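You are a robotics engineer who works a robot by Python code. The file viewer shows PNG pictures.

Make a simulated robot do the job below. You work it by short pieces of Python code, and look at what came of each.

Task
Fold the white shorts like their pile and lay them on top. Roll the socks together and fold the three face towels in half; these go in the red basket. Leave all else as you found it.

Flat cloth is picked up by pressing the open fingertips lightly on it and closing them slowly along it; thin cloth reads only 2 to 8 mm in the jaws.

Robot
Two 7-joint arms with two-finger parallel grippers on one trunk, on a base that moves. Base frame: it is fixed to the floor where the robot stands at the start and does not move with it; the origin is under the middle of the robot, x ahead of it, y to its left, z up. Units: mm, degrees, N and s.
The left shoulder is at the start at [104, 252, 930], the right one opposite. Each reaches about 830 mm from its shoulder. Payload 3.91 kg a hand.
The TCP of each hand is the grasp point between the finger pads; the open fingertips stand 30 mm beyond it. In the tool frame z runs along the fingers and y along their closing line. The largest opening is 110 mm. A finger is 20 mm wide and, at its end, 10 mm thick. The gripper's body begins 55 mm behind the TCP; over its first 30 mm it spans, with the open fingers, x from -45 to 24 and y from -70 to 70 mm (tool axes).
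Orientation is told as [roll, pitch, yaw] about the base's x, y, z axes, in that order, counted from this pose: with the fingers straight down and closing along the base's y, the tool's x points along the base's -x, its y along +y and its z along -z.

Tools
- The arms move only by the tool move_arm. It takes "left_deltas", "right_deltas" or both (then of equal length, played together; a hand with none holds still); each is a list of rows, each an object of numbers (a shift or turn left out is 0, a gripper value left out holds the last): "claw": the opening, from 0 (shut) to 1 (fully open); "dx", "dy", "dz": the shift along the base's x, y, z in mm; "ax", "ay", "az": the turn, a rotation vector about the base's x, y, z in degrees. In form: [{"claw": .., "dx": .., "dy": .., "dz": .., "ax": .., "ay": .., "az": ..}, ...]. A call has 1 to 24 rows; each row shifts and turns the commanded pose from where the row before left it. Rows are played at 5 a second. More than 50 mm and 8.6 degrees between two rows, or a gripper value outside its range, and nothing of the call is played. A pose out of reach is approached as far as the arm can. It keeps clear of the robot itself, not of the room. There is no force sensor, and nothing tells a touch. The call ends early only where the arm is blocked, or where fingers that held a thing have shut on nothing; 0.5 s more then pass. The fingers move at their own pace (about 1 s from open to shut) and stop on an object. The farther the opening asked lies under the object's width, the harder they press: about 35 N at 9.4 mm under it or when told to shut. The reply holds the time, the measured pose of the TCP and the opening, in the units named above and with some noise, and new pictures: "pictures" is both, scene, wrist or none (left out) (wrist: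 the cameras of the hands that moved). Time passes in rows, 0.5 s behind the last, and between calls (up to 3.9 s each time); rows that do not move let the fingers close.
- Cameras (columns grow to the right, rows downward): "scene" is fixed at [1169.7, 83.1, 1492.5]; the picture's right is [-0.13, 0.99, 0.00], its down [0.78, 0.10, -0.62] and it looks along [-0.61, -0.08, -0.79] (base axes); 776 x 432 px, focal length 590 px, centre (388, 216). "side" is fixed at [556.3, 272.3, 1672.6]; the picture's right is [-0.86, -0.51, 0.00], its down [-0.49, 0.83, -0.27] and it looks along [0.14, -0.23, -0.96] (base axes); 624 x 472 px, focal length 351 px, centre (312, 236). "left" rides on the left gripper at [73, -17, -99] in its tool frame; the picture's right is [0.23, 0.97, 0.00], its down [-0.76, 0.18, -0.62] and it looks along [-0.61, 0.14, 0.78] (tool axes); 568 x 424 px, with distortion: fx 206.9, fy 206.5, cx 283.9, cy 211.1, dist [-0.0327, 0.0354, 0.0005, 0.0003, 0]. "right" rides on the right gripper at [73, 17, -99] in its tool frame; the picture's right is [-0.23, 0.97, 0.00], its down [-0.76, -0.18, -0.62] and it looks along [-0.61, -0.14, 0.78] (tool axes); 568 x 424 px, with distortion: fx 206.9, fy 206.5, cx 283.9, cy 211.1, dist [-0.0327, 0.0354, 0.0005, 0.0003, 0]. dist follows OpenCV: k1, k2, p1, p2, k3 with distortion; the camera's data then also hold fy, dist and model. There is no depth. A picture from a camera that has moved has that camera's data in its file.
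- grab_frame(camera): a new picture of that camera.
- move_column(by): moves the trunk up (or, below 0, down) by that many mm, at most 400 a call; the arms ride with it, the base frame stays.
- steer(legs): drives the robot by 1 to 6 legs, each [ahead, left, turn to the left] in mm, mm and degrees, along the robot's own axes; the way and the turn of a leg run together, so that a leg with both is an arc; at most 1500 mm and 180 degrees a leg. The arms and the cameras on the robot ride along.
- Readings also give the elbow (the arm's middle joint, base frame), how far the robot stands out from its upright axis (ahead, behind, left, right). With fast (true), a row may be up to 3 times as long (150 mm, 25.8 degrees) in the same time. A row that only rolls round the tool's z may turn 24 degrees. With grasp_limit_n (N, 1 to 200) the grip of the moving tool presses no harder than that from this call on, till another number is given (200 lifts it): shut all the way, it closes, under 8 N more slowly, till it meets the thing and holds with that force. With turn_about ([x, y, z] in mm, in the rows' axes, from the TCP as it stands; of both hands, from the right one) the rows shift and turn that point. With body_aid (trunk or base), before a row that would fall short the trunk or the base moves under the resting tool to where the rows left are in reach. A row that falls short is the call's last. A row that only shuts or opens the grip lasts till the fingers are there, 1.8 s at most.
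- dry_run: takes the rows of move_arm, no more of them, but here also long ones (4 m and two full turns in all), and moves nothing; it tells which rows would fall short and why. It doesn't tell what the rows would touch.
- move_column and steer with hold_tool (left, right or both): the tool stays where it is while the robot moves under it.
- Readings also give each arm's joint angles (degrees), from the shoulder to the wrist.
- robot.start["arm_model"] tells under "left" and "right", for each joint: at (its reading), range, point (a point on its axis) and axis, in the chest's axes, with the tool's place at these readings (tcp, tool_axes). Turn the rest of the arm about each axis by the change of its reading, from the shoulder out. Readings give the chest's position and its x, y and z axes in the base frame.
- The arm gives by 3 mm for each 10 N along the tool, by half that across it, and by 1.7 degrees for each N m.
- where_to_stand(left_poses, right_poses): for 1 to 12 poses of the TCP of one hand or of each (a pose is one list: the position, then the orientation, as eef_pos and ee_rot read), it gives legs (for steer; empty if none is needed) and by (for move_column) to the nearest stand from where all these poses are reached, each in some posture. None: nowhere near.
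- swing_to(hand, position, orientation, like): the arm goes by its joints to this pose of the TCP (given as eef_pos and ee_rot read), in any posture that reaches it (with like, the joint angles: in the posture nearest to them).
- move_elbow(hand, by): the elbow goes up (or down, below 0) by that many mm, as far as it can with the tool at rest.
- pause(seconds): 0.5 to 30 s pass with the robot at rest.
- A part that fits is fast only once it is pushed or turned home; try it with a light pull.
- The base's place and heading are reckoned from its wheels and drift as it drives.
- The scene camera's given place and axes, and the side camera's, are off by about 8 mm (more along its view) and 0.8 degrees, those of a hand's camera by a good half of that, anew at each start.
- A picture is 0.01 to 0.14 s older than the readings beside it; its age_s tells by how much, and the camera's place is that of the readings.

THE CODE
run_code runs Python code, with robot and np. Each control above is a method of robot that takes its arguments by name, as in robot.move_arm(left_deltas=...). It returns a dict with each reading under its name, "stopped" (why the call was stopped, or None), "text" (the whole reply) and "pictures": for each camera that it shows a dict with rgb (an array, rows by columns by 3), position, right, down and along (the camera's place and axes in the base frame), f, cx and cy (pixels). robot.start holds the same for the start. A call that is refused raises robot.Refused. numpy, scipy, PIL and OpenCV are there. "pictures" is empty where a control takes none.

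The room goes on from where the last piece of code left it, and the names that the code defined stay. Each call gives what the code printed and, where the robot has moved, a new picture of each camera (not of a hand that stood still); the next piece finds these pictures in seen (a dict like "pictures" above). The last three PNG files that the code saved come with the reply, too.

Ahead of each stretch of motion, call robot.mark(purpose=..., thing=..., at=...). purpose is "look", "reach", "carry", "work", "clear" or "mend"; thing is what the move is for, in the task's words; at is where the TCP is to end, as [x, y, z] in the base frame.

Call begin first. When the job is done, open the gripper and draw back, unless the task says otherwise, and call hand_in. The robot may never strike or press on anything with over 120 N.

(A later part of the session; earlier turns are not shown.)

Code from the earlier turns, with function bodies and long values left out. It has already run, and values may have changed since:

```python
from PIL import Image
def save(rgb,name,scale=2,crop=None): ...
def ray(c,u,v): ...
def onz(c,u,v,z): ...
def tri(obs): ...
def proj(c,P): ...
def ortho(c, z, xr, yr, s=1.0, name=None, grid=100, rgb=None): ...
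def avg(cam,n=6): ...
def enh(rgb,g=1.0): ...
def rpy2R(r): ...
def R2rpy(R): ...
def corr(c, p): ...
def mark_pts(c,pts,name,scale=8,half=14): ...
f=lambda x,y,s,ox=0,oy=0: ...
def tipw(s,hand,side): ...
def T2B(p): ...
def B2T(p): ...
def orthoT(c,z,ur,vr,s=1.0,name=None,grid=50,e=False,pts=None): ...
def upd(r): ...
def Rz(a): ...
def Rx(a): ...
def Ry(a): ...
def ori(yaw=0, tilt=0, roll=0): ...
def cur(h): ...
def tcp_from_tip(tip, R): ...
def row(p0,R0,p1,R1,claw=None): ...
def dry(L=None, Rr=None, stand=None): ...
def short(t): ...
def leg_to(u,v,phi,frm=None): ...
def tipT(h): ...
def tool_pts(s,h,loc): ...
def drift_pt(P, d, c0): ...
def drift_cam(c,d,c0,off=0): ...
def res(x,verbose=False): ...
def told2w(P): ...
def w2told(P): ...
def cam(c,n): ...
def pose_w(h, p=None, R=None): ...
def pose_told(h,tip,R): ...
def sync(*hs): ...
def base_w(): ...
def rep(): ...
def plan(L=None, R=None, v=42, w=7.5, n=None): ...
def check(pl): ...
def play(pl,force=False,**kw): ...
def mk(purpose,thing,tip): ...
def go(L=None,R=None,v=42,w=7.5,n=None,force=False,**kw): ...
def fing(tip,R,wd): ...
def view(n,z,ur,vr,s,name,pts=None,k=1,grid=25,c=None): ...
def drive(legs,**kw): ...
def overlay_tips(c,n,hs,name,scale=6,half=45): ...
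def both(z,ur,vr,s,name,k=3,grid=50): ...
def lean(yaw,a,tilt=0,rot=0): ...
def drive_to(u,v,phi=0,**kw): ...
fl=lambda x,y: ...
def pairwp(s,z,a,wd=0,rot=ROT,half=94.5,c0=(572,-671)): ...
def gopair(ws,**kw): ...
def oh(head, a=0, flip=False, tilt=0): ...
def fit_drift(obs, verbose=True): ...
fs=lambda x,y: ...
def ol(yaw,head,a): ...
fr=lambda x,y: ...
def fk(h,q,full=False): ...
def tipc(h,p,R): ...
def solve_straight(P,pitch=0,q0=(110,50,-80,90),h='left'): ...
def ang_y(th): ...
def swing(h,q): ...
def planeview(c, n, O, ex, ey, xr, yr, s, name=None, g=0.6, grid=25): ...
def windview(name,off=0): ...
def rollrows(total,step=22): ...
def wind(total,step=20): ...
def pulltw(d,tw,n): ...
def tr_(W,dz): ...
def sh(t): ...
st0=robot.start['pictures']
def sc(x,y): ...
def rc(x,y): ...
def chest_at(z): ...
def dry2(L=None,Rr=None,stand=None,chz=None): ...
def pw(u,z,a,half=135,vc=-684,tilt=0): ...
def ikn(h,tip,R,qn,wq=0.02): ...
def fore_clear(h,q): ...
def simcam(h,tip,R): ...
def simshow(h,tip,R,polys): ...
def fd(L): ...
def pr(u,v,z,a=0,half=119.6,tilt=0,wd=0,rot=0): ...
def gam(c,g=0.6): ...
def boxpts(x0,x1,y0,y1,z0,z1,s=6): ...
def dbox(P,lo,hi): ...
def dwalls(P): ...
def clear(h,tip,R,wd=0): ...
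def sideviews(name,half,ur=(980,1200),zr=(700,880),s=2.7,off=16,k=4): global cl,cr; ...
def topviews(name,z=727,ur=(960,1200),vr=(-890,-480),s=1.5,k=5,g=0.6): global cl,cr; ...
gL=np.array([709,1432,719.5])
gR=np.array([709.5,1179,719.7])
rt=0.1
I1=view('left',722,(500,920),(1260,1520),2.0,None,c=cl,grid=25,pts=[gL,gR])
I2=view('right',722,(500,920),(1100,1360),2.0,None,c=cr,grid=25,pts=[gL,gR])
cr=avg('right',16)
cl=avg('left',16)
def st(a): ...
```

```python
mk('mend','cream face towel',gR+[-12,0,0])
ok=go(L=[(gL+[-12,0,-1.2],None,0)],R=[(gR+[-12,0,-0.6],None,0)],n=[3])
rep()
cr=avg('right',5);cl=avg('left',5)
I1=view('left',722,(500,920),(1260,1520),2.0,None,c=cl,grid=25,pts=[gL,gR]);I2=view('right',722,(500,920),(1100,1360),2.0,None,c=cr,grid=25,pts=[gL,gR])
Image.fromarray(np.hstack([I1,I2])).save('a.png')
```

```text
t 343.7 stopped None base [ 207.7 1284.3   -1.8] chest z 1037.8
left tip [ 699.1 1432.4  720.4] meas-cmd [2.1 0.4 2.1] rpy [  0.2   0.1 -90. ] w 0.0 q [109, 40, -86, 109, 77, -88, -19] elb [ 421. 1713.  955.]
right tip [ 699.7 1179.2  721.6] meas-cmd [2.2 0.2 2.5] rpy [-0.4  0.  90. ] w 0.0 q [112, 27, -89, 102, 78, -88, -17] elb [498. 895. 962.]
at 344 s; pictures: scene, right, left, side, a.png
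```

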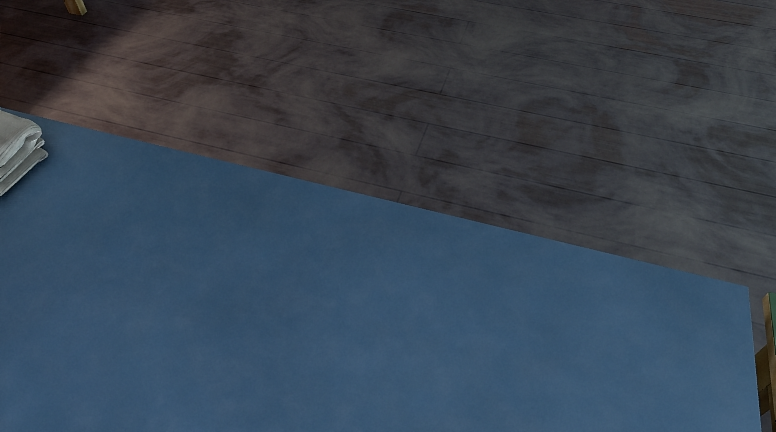

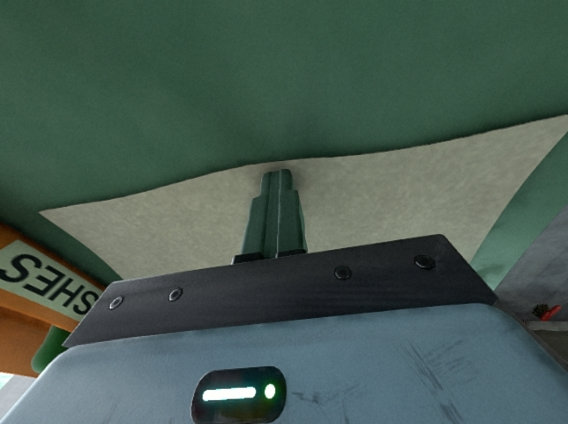

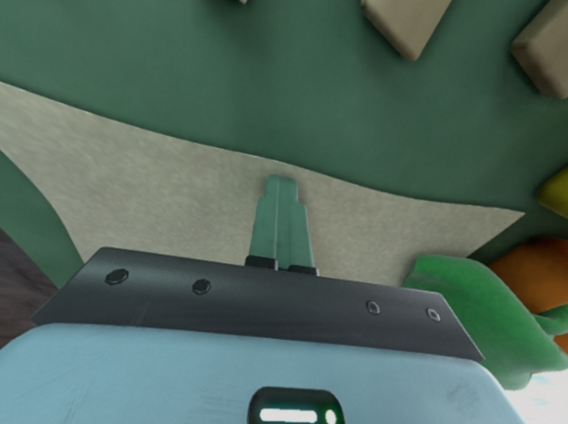

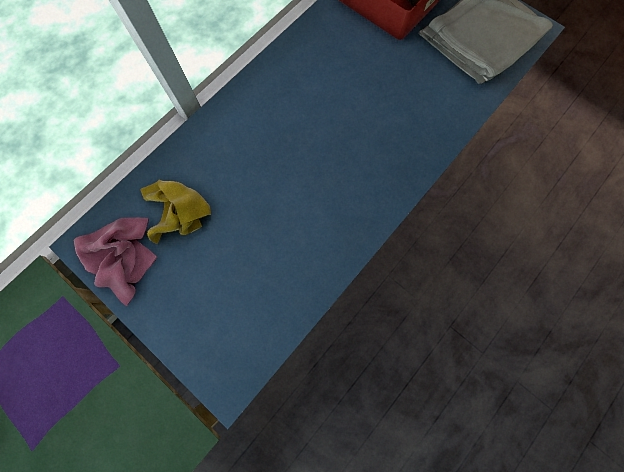

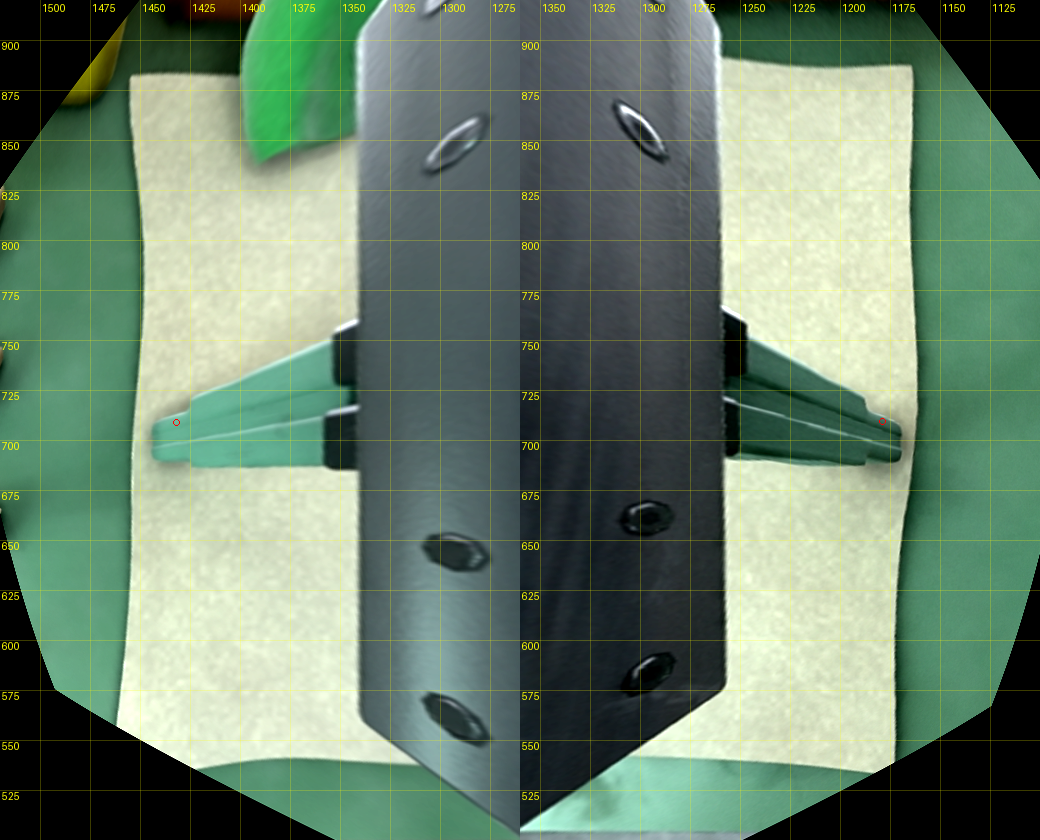

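```python
cl_on=avg('left',12);cr_on=avg('right',12)
mk('look','third face towel',(720,1330,1130))
ok=go(L=[((690,1434,790),ori(-90),0),((600,1520,880),ori(-90),0)],R=[((700,1185,800),ori(90),0),((720,1330,1130),ori(90,32),0)],v=[30,44])
rep()
cr=avg('right',12);cl=avg('left',12)
Image.fromarray(np.vstack([np.hstack([st(cl_on['rgb'][160:210,255:315]),st(cr_on['rgb'][155:205,250:310])]),np.hstack([st(cl['rgb'][160:210,255:315]),st(cr['rgb'][155:205,250:310])])])).resize((1080,900),Image.LANCZOS).save('a.png')
Image.fromarray(enh(cr['rgb'],0.8)[0:300]).resize((1420,750),Image.LANCZOS).save('b.png')
```

```text
t 346.8 stopped None base [ 207.6 1284.3   -1.8] chest z 1038.4
left tip [ 599.  1520.   880.2] meas-cmd [-1.   0.   0.2] rpy [ -0.1  -0.2 -89.9] w 0.0 q [122, 61, -73, 133, 100, -102, -15] elb [ 337. 1797. 1030.]
right tip [ 719.5 1330.  1130.4] meas-cmd [-0.5  0.   0.4] rpy [  0.4 -31.8  89.9] w 0.0 q [142, 8, -60, 69, 110, -96, -19] elb [ 503. 1003. 1143.]
at 347 s; pictures: scene, right, left, side, a.png, b.png
```

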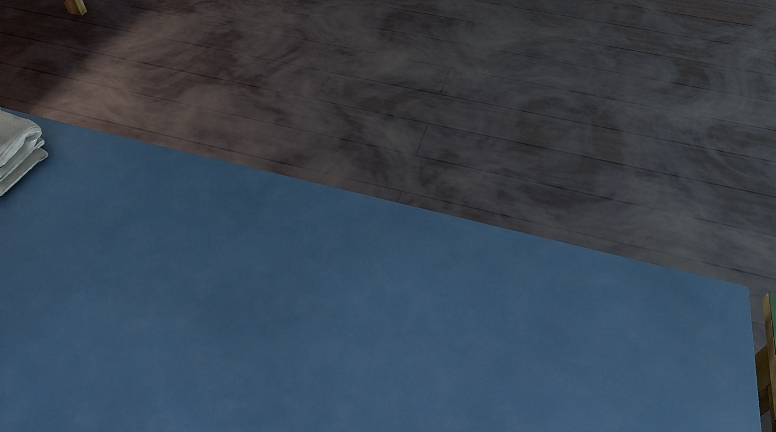

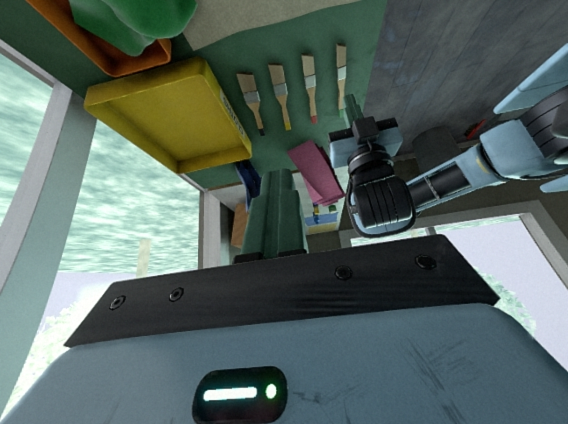

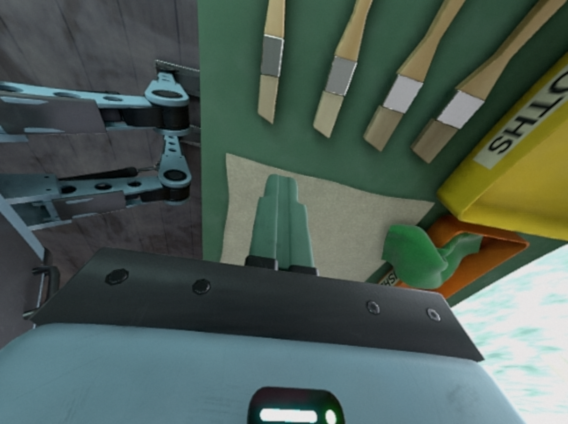

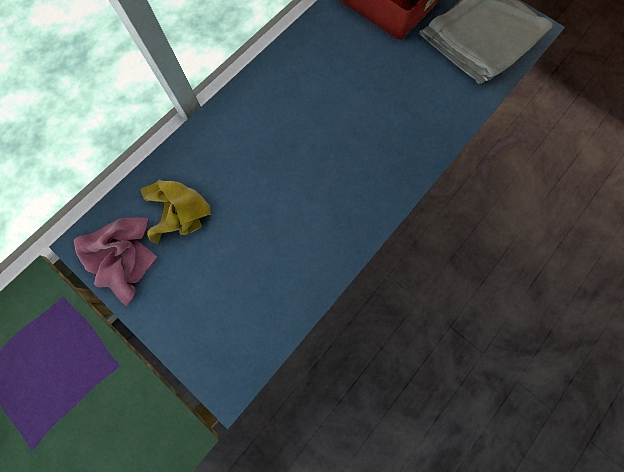

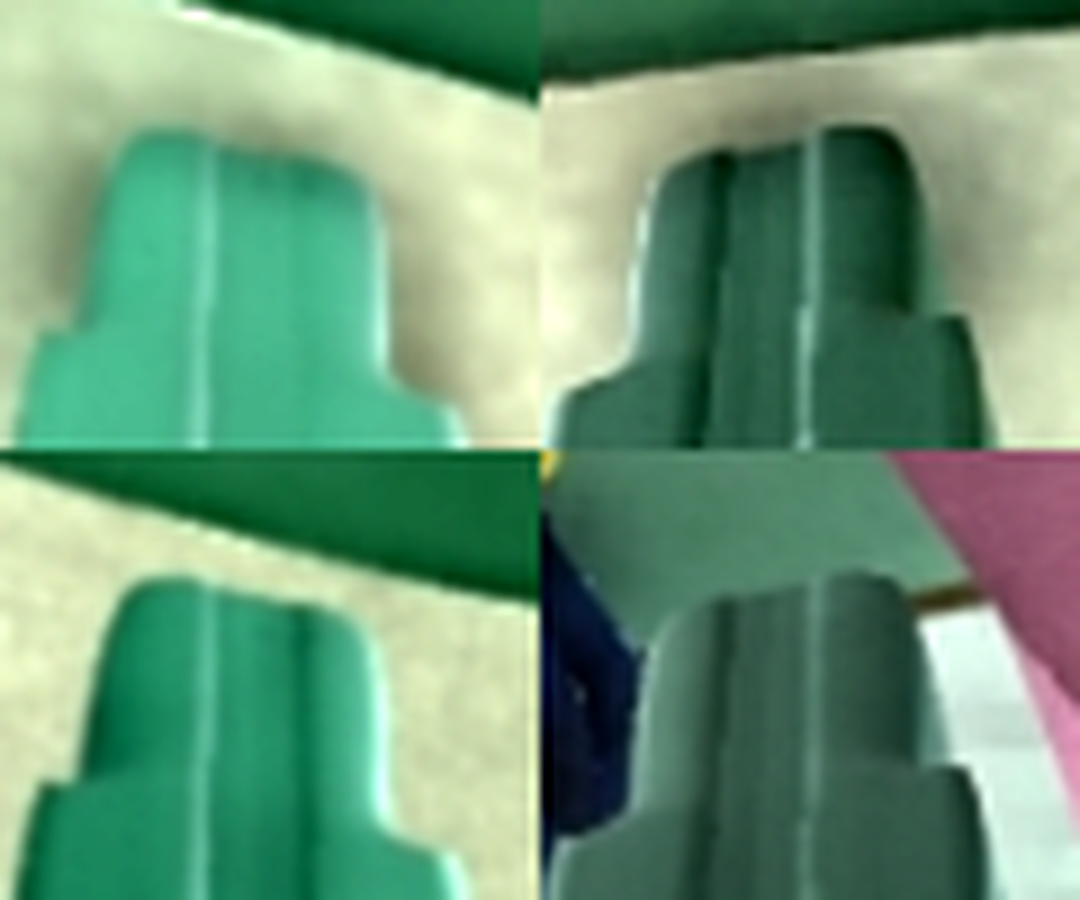

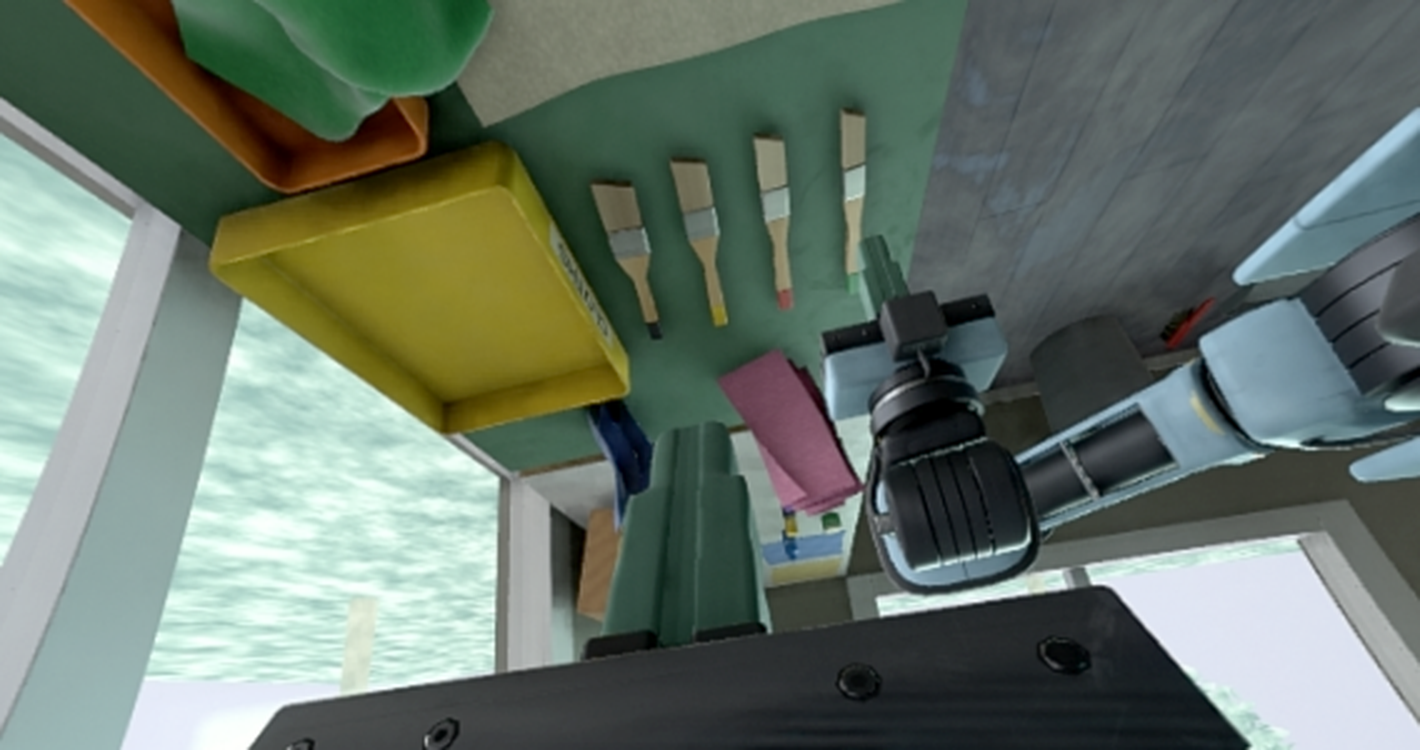

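```python
mk('look','third face towel',(700,1500,1270))
ok=go(R=[((700,1480,1270),ori(90,36),105)],v=40,n=[6])
rep()
cr=avg('right',16)
Image.fromarray(enh(cr['rgb'],0.8)[0:300]).resize((1420,750),Image.LANCZOS).save('b.png')
Image.fromarray(st(cr['rgb'][90:250,190:390])).resize((1200,960),Image.LANCZOS).save('a.png')
```

```text
NOT PLAYED 6 right hand would fall short: row 4, 5, 6 (row 4: the arm would meet the robot's body; short by 17.0 mm and 0.0 degrees; the last pose is in reach with the trunk moved by 200.0 mm; with body_aid the robot looks for a place from which the rows are in reach)
t 346.8 stopped None base [ 207.6 1284.3   -1.8] chest z 1038.4
left tip [ 599.  1520.   880.2] meas-cmd [-1.   0.   0.2] rpy [ -0.1  -0.2 -89.9] w 0.0 q [122, 61, -73, 133, 100, -102, -15] elb [ 337. 1797. 1030.]
right tip [ 719.5 1330.  1130.4] meas-cmd [-0.5  0.   0.4] rpy [  0.4 -31.8  89.9] w 0.0 q [142, 8, -60, 69, 110, -96, -19] elb [ 503. 1003. 1143.]
at 347 s; pictures: scene, side, b.png, a.png
```

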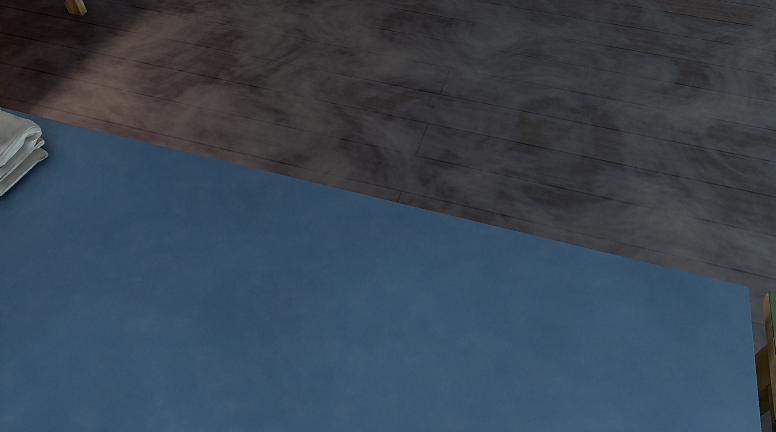

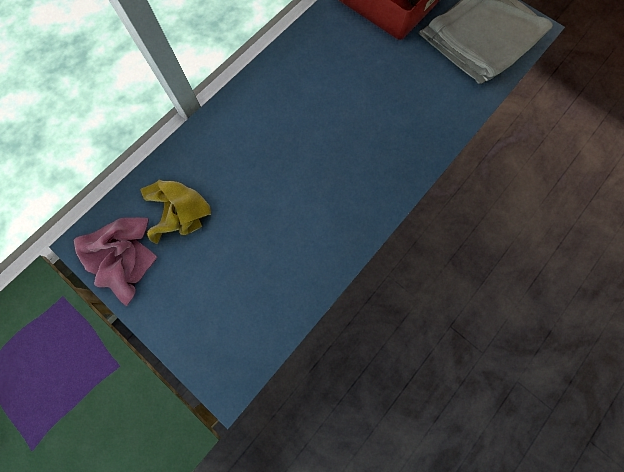

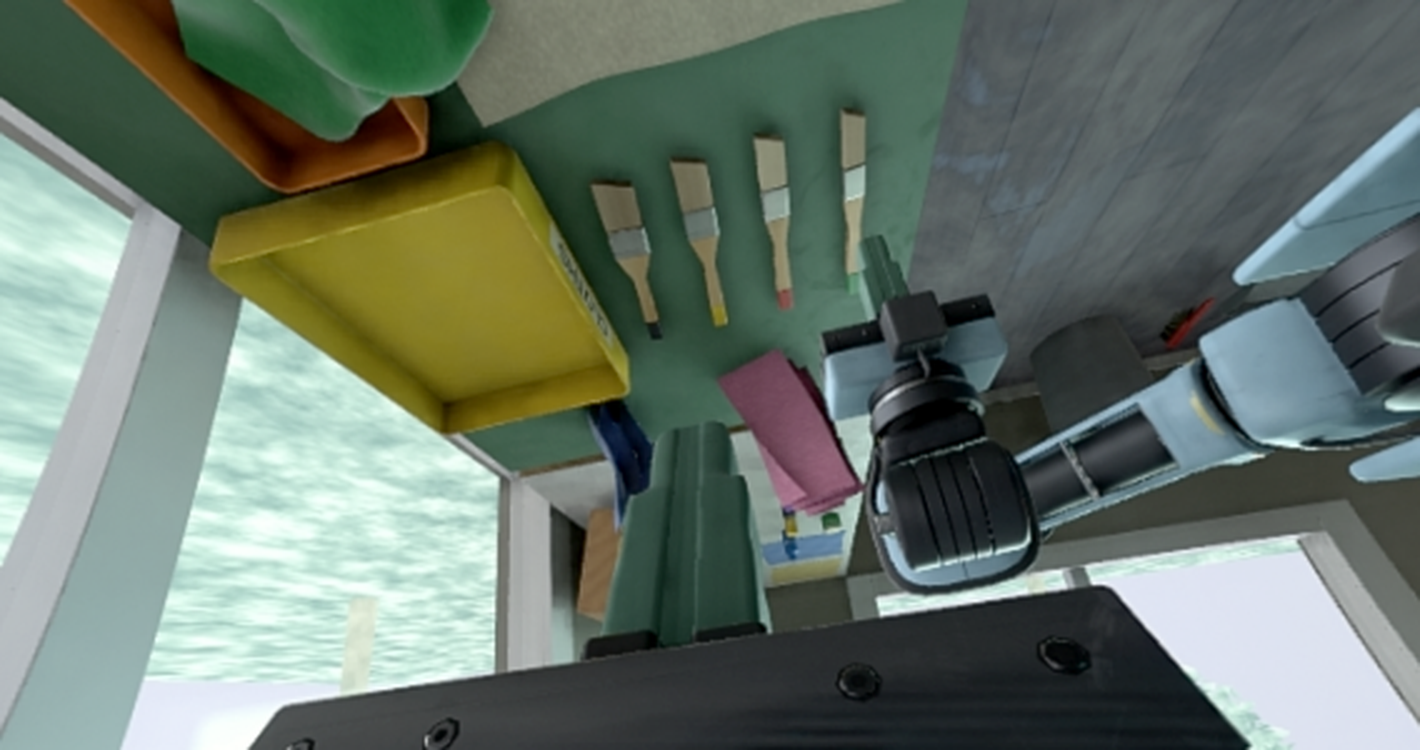

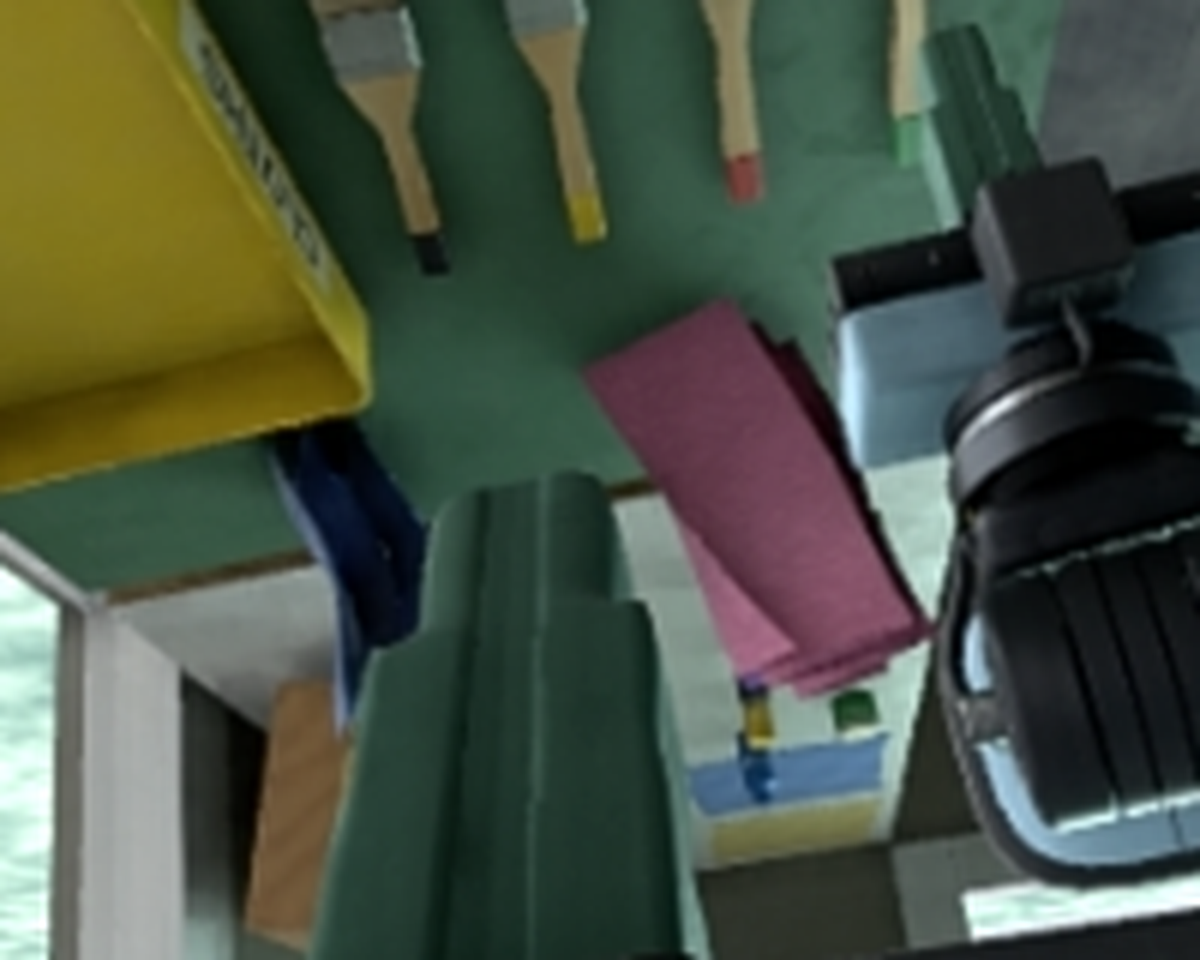

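```python
mk('look','third face towel',(790,1360,1170))
ok=go(R=[((790,1360,1170),ori(90,36),105)],v=40,n=[5])
rep()
cr=avg('right',16)
Image.fromarray(enh(cr['rgb'],0.8)[0:300]).resize((1420,750),Image.LANCZOS).save('b.png')
Image.fromarray(st(cr['rgb'][120:250,210:370])).resize((1120,910),Image.LANCZOS).save('a.png')
view('right',721,(440,1250),(1700,3400),0.75,'c.png',c=cr,grid=100)
```

```text
t 348.3 stopped None base [ 207.6 1284.3   -1.8] chest z 1038.4
left tip [ 599.2 1520.2  880.2] meas-cmd [-0.8  0.2  0.2] rpy [ -0.1  -0.1 -89.9] w 0.0 q [122, 61, -73, 133, 100, -102, -15] elb [ 338. 1797. 1030.]
right tip [ 790.  1360.3 1170.5] meas-cmd [-0.   0.3  0.5] rpy [ -0.  -35.8  90.3] w 105.4 q [152, -11, -59, 22, 106, -101, -44] elb [ 462. 1109. 1190.]
at 348 s; pictures: scene, right, side, b.png, a.png, c.png
```

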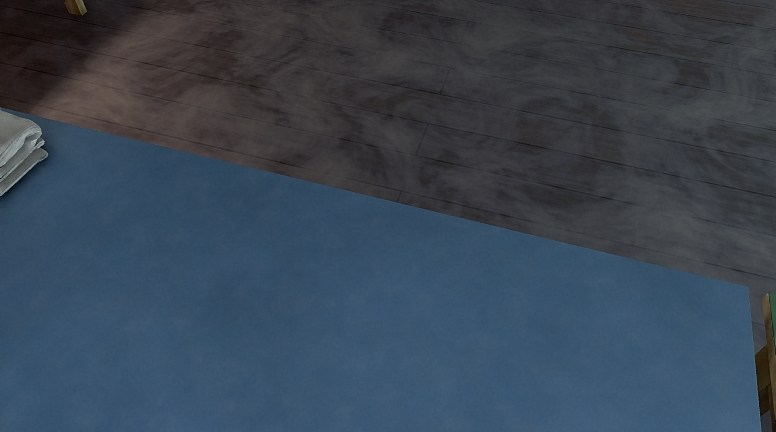

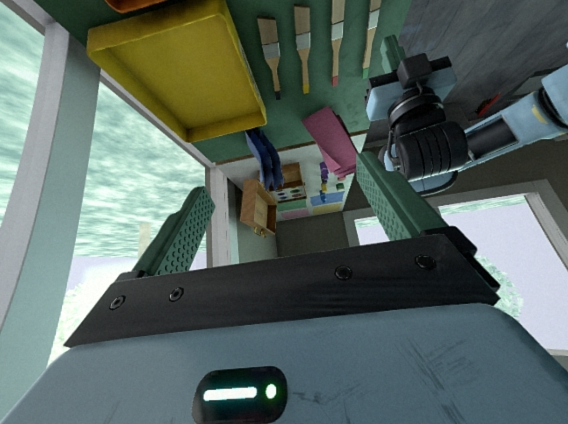

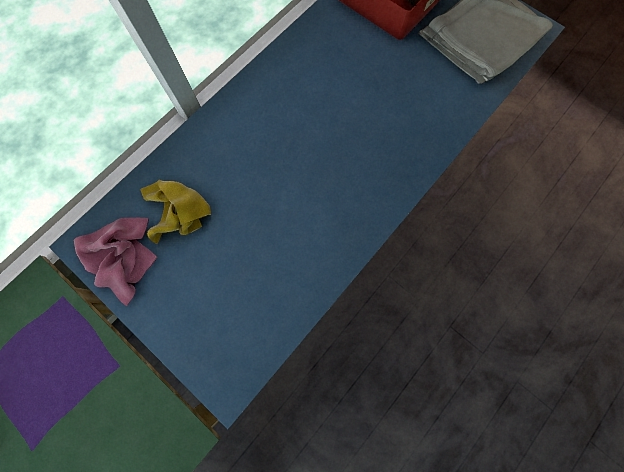

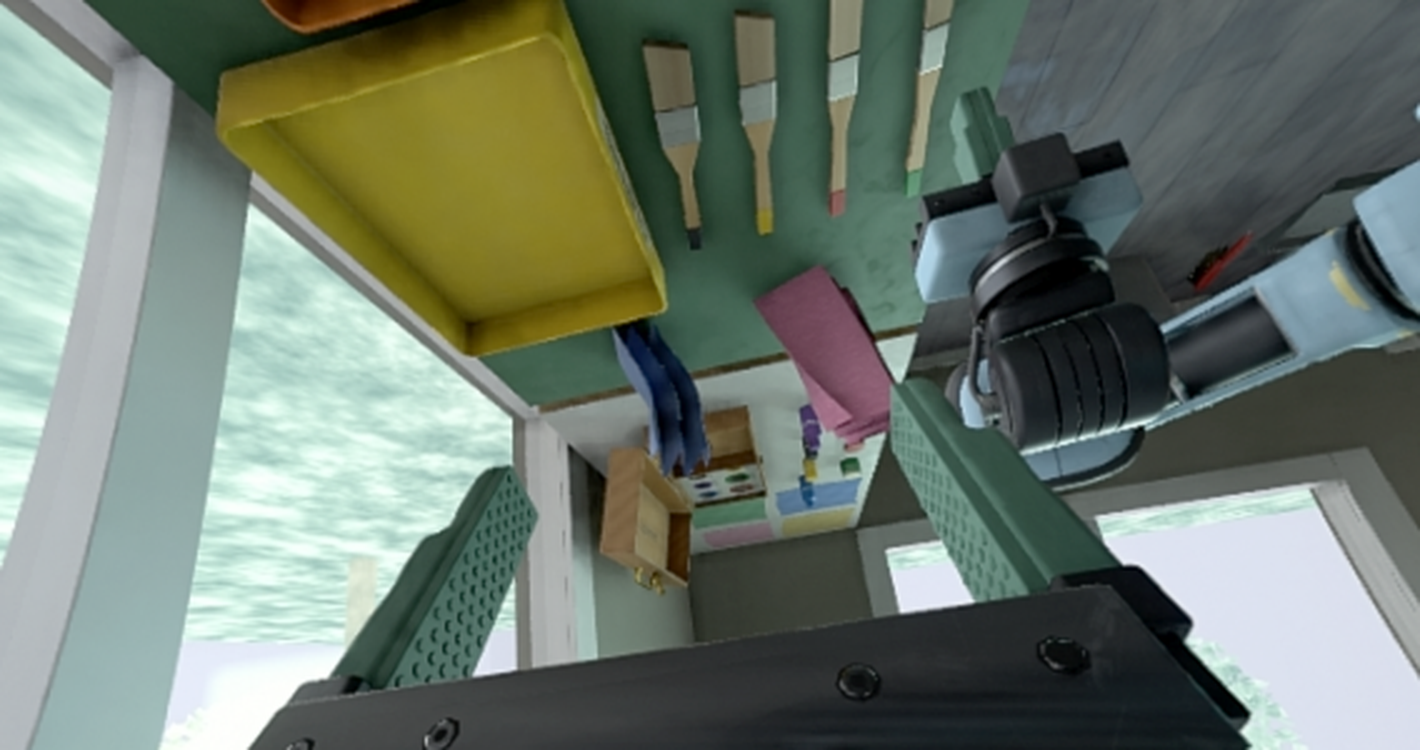

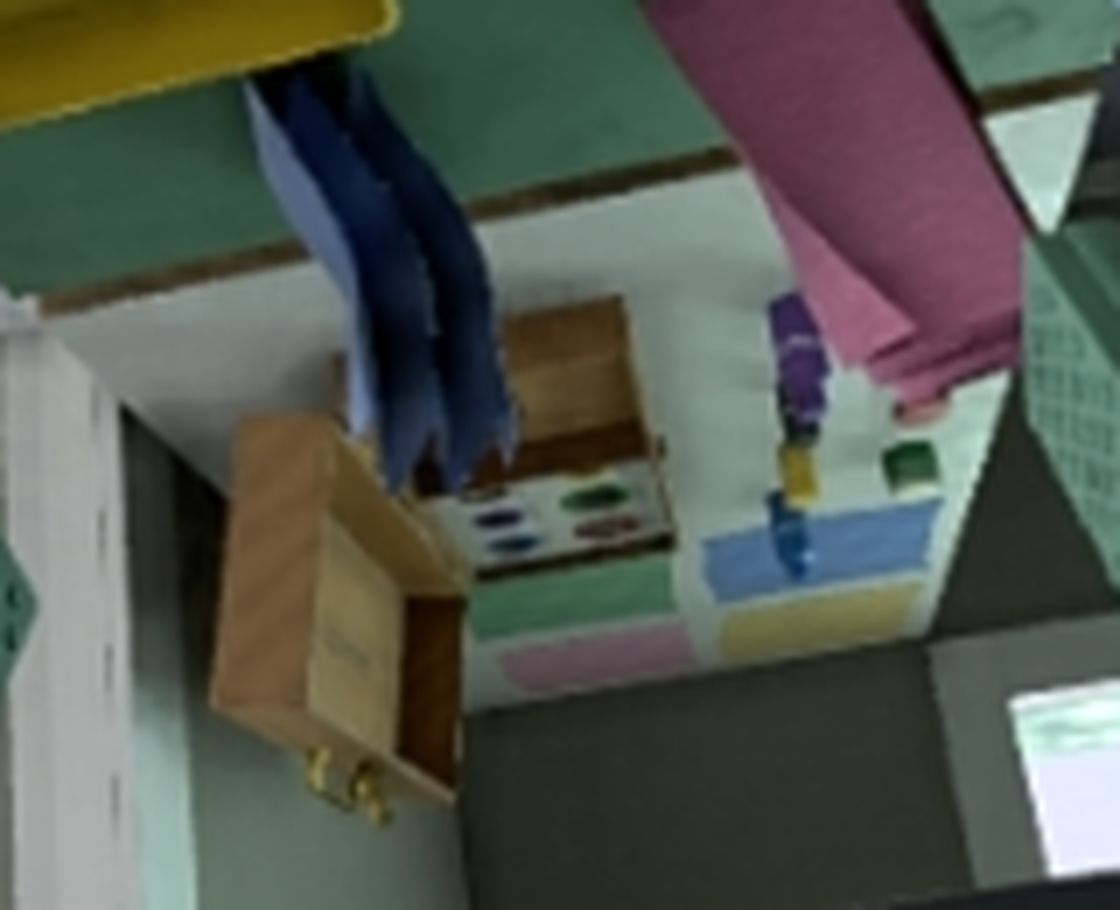

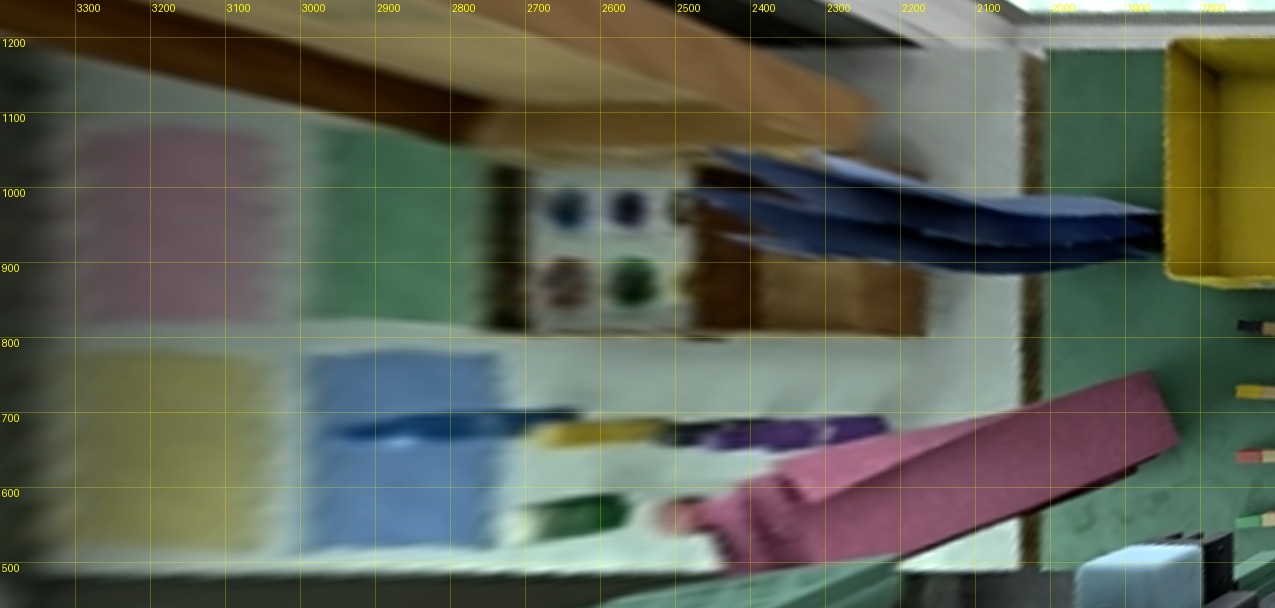

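```python
print(st0.keys())
Image.fromarray(np.hstack([enh(st0['left']['rgb'],0.7),enh(st0['right']['rgb'],0.7)])).resize((1704,636),Image.LANCZOS).save('a.png')
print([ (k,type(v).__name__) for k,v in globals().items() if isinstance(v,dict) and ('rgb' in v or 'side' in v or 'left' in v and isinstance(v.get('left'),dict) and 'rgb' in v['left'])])
cs=avg('side',20)
Image.fromarray(st(cs['rgb'][160:472,0:280])).resize((1120,1248),Image.LANCZOS).save('b.png')
```

```text
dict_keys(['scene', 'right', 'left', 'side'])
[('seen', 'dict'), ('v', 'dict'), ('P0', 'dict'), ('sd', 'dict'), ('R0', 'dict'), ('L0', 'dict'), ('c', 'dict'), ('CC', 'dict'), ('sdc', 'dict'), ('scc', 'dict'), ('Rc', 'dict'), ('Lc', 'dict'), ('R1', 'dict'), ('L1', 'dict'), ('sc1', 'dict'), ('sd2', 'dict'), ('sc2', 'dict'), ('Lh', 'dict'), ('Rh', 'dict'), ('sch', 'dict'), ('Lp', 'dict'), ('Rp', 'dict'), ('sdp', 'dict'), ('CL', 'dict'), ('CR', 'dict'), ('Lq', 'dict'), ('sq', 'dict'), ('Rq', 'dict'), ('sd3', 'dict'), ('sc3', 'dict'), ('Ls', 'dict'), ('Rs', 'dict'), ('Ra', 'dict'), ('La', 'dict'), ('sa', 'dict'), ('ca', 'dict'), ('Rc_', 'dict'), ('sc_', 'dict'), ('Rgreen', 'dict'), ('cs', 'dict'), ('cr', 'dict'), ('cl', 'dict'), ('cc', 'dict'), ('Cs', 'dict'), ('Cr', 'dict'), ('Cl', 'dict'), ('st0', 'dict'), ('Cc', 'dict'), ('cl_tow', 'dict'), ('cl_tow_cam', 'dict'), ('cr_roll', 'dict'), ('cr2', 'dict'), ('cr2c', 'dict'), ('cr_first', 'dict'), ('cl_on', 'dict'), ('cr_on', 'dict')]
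at 348 s; pictures: a.png, b.png
```

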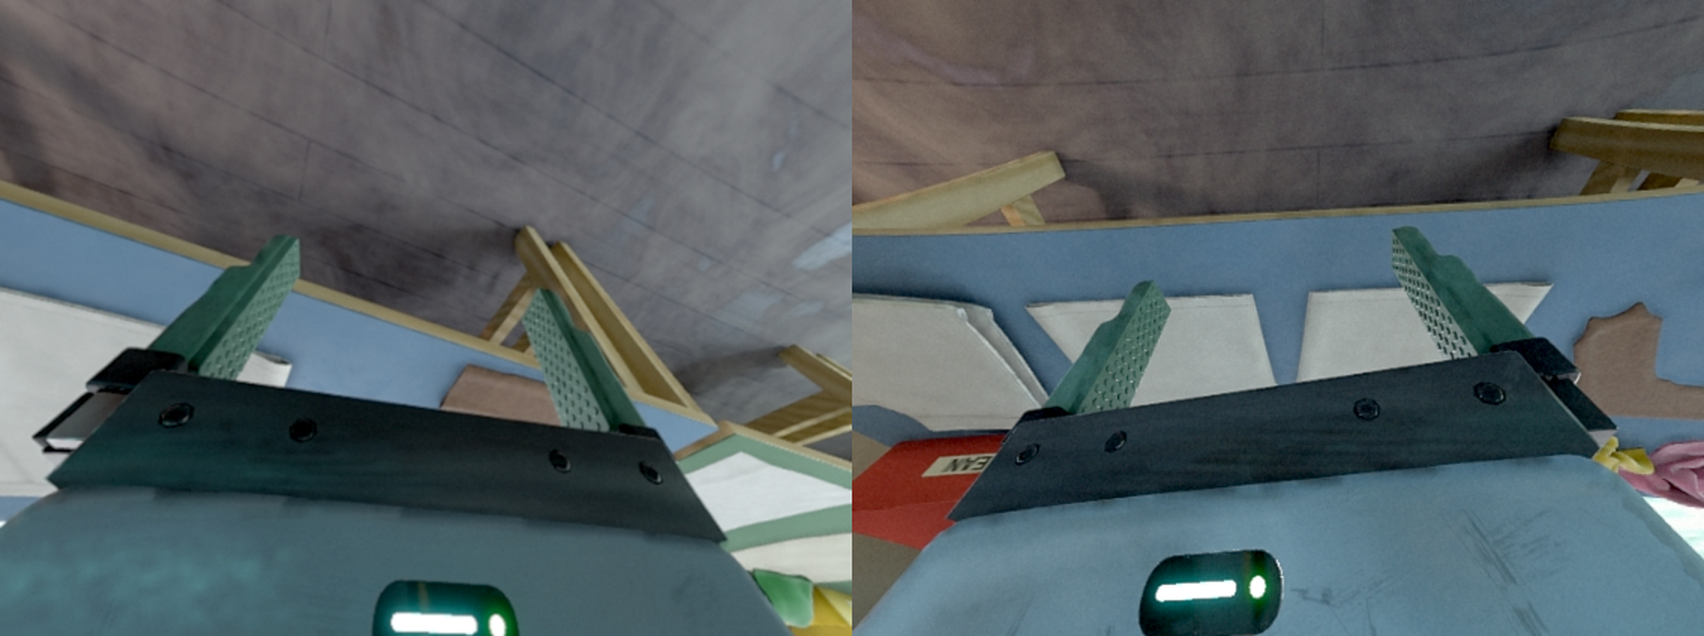

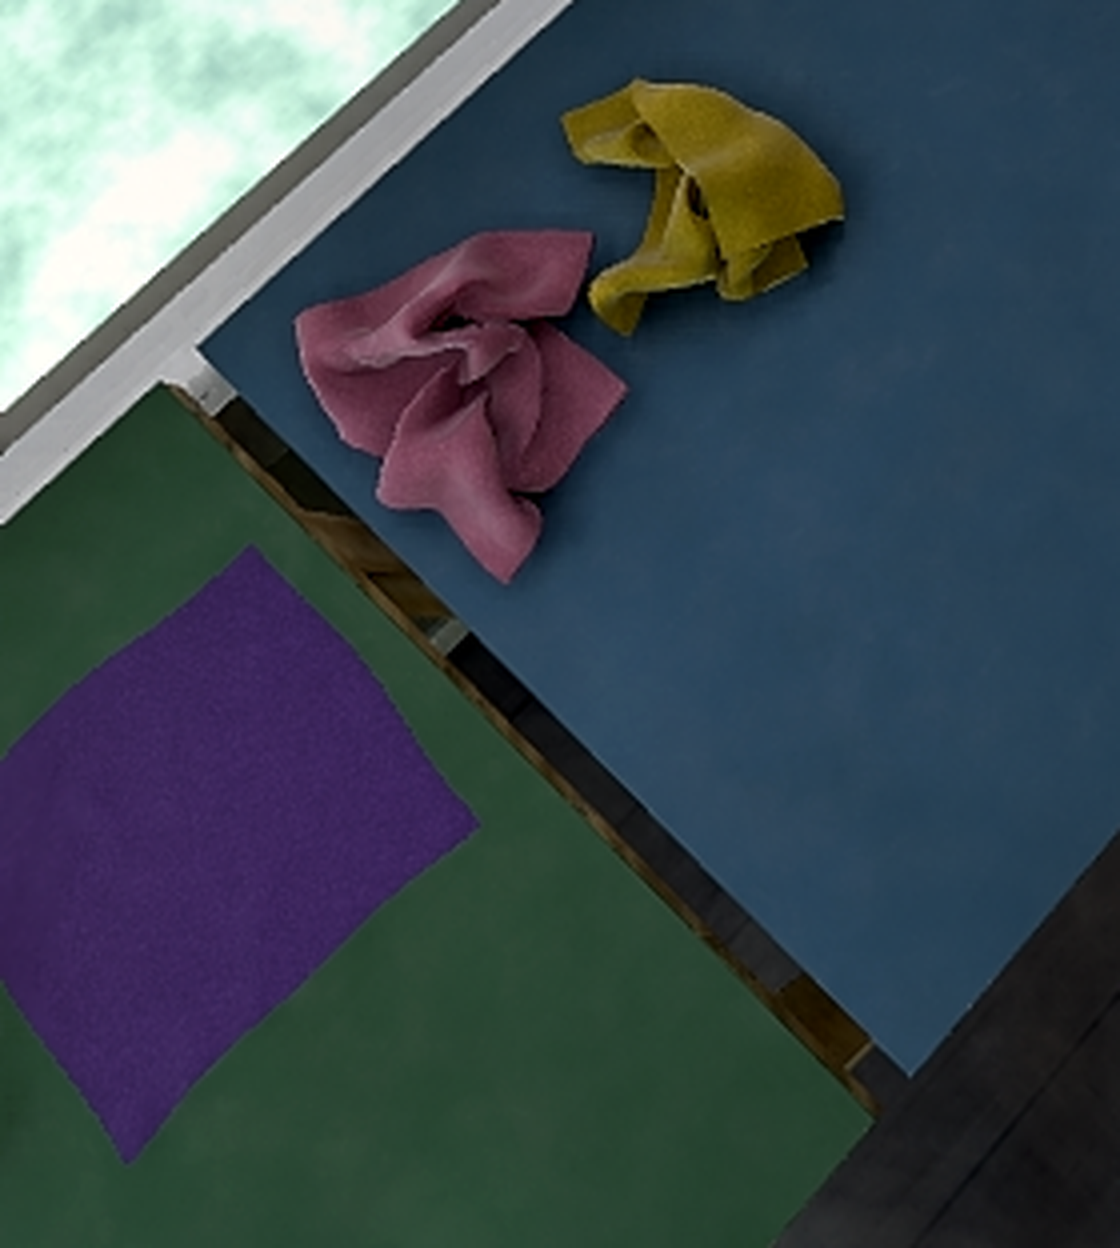

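```python
mk('mend','cream face towel',gR)
ok=go(L=[(gL+[-40,30,130],ori(-90),40),(gL+[0,0,35],ori(-90),80)],R=[(gR+[0,20,220],ori(90,8),85),(gR+[0,0,35],ori(90),80)],v=[44,36])
rep()
cr=avg('right',8);cl=avg('left',8);cl_b,cr_b=cl,cr
I1=view('left',722,(500,920),(1260,1520),2.0,None,c=cl,grid=25,pts=[gL,gR]);I2=view('right',722,(500,920),(1100,1360),2.0,None,c=cr,grid=25,pts=[gL,gR])
Image.fromarray(np.hstack([I1,I2])).save('a.png')
```

```text
t 351.8 stopped None base [ 207.6 1284.3   -1.8] chest z 1039.0
left tip [ 708.7 1432.5  754.5] meas-cmd [-0.3  0.5  0. ] rpy [  0.1  -0.3 -89.9] w 79.8 q [112, 40, -84, 108, 80, -91, -20] elb [ 425. 1713.  971.]
right tip [ 710.1 1179.4  754.7] meas-cmd [0.6 0.4 0. ] rpy [-0.2  0.1 90.1] w 79.4 q [114, 27, -86, 100, 81, -91, -19] elb [501. 899. 976.]
at 352 s; pictures: scene, right, left, side, a.png
```

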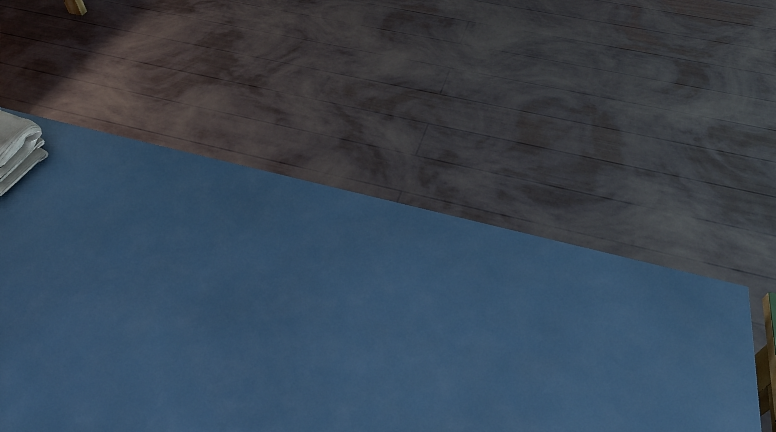

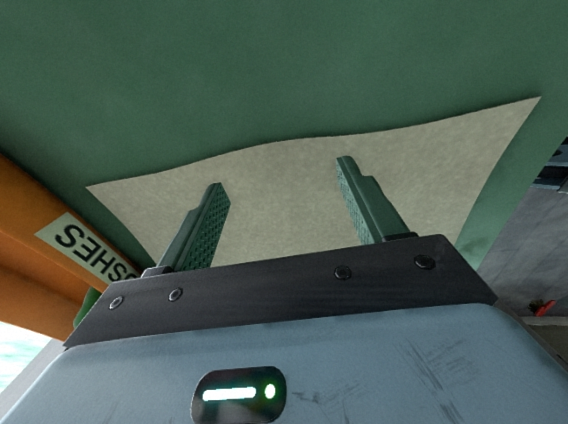

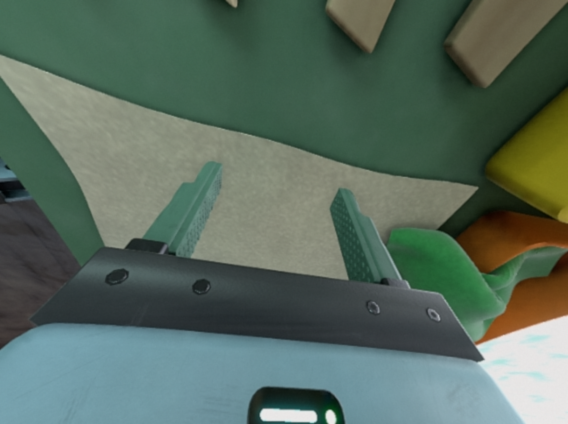

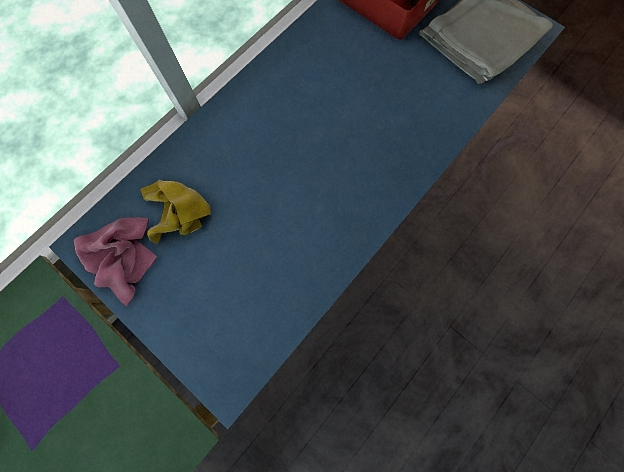

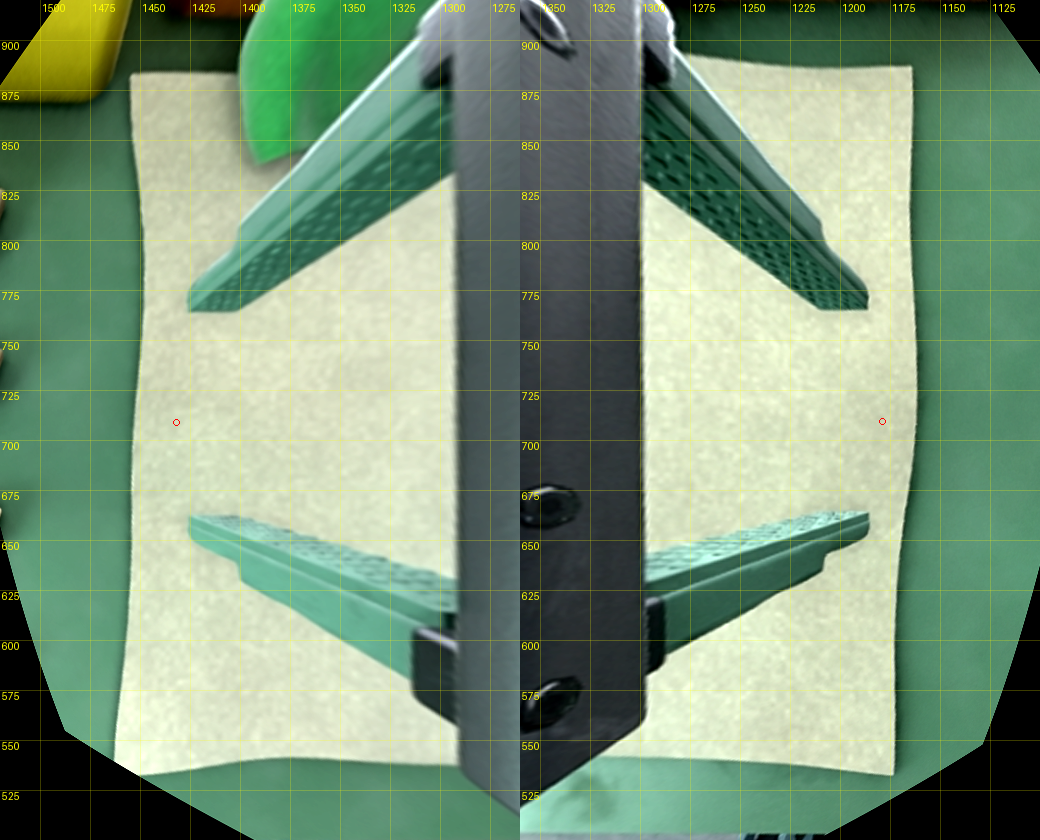

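```python
ok=go(L=[(gL+[0,0,9],None,80),(gL+[0,0,-2.6],None,80)],R=[(gR+[0,0,9],None,80),(gR+[0,0,-1.7],None,80)],n=[2,5])
rep()
if ok: ok=go(L=[(None,None,40)],R=[(None,None,40)],n=[8])
rep()
cr=avg('right',8);cl=avg('left',8)
I1=view('left',722,(500,920),(1260,1520),2.0,None,c=cl,grid=25,pts=[gL,gR]);I2=view('right',722,(500,920),(1100,1360),2.0,None,c=cr,grid=25,pts=[gL,gR])
Image.fromarray(np.hstack([I1,I2])).save('a.png')
```

```text
t 353.4 stopped None base [ 207.6 1284.3   -1.8] chest z 1039.0
left tip [ 709.3 1432.1  720.5] meas-cmd [0.3 0.1 3.6] rpy [ -0.2  -0.2 -90. ] w 79.6 q [108, 39, -85, 106, 77, -88, -21] elb [ 423. 1709.  954.]
right tip [ 709.9 1178.9  721.4] meas-cmd [ 0.4 -0.1  3.4] rpy [-0.2  0.  90.1] w 79.4 q [111, 26, -87, 99, 78, -88, -20] elb [498. 900. 958.]
t 356.6 stopped None base [ 207.6 1284.3   -1.8] chest z 1038.9
left tip [ 707.2 1431.5  720.5] meas-cmd [-1.8 -0.5  3.6] rpy [ -0.4   0.2 -90. ] w 40.0 q [108, 39, -85, 106, 77, -89, -21] elb [ 424. 1707.  953.]
right tip [ 709.1 1179.6  721.8] meas-cmd [-0.4  0.6  3.8] rpy [-0.2  0.2 89.7] w 39.2 q [111, 26, -87, 99, 78, -89, -19] elb [498. 901. 958.]
at 357 s; pictures: scene, right, left, side, a.png
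```

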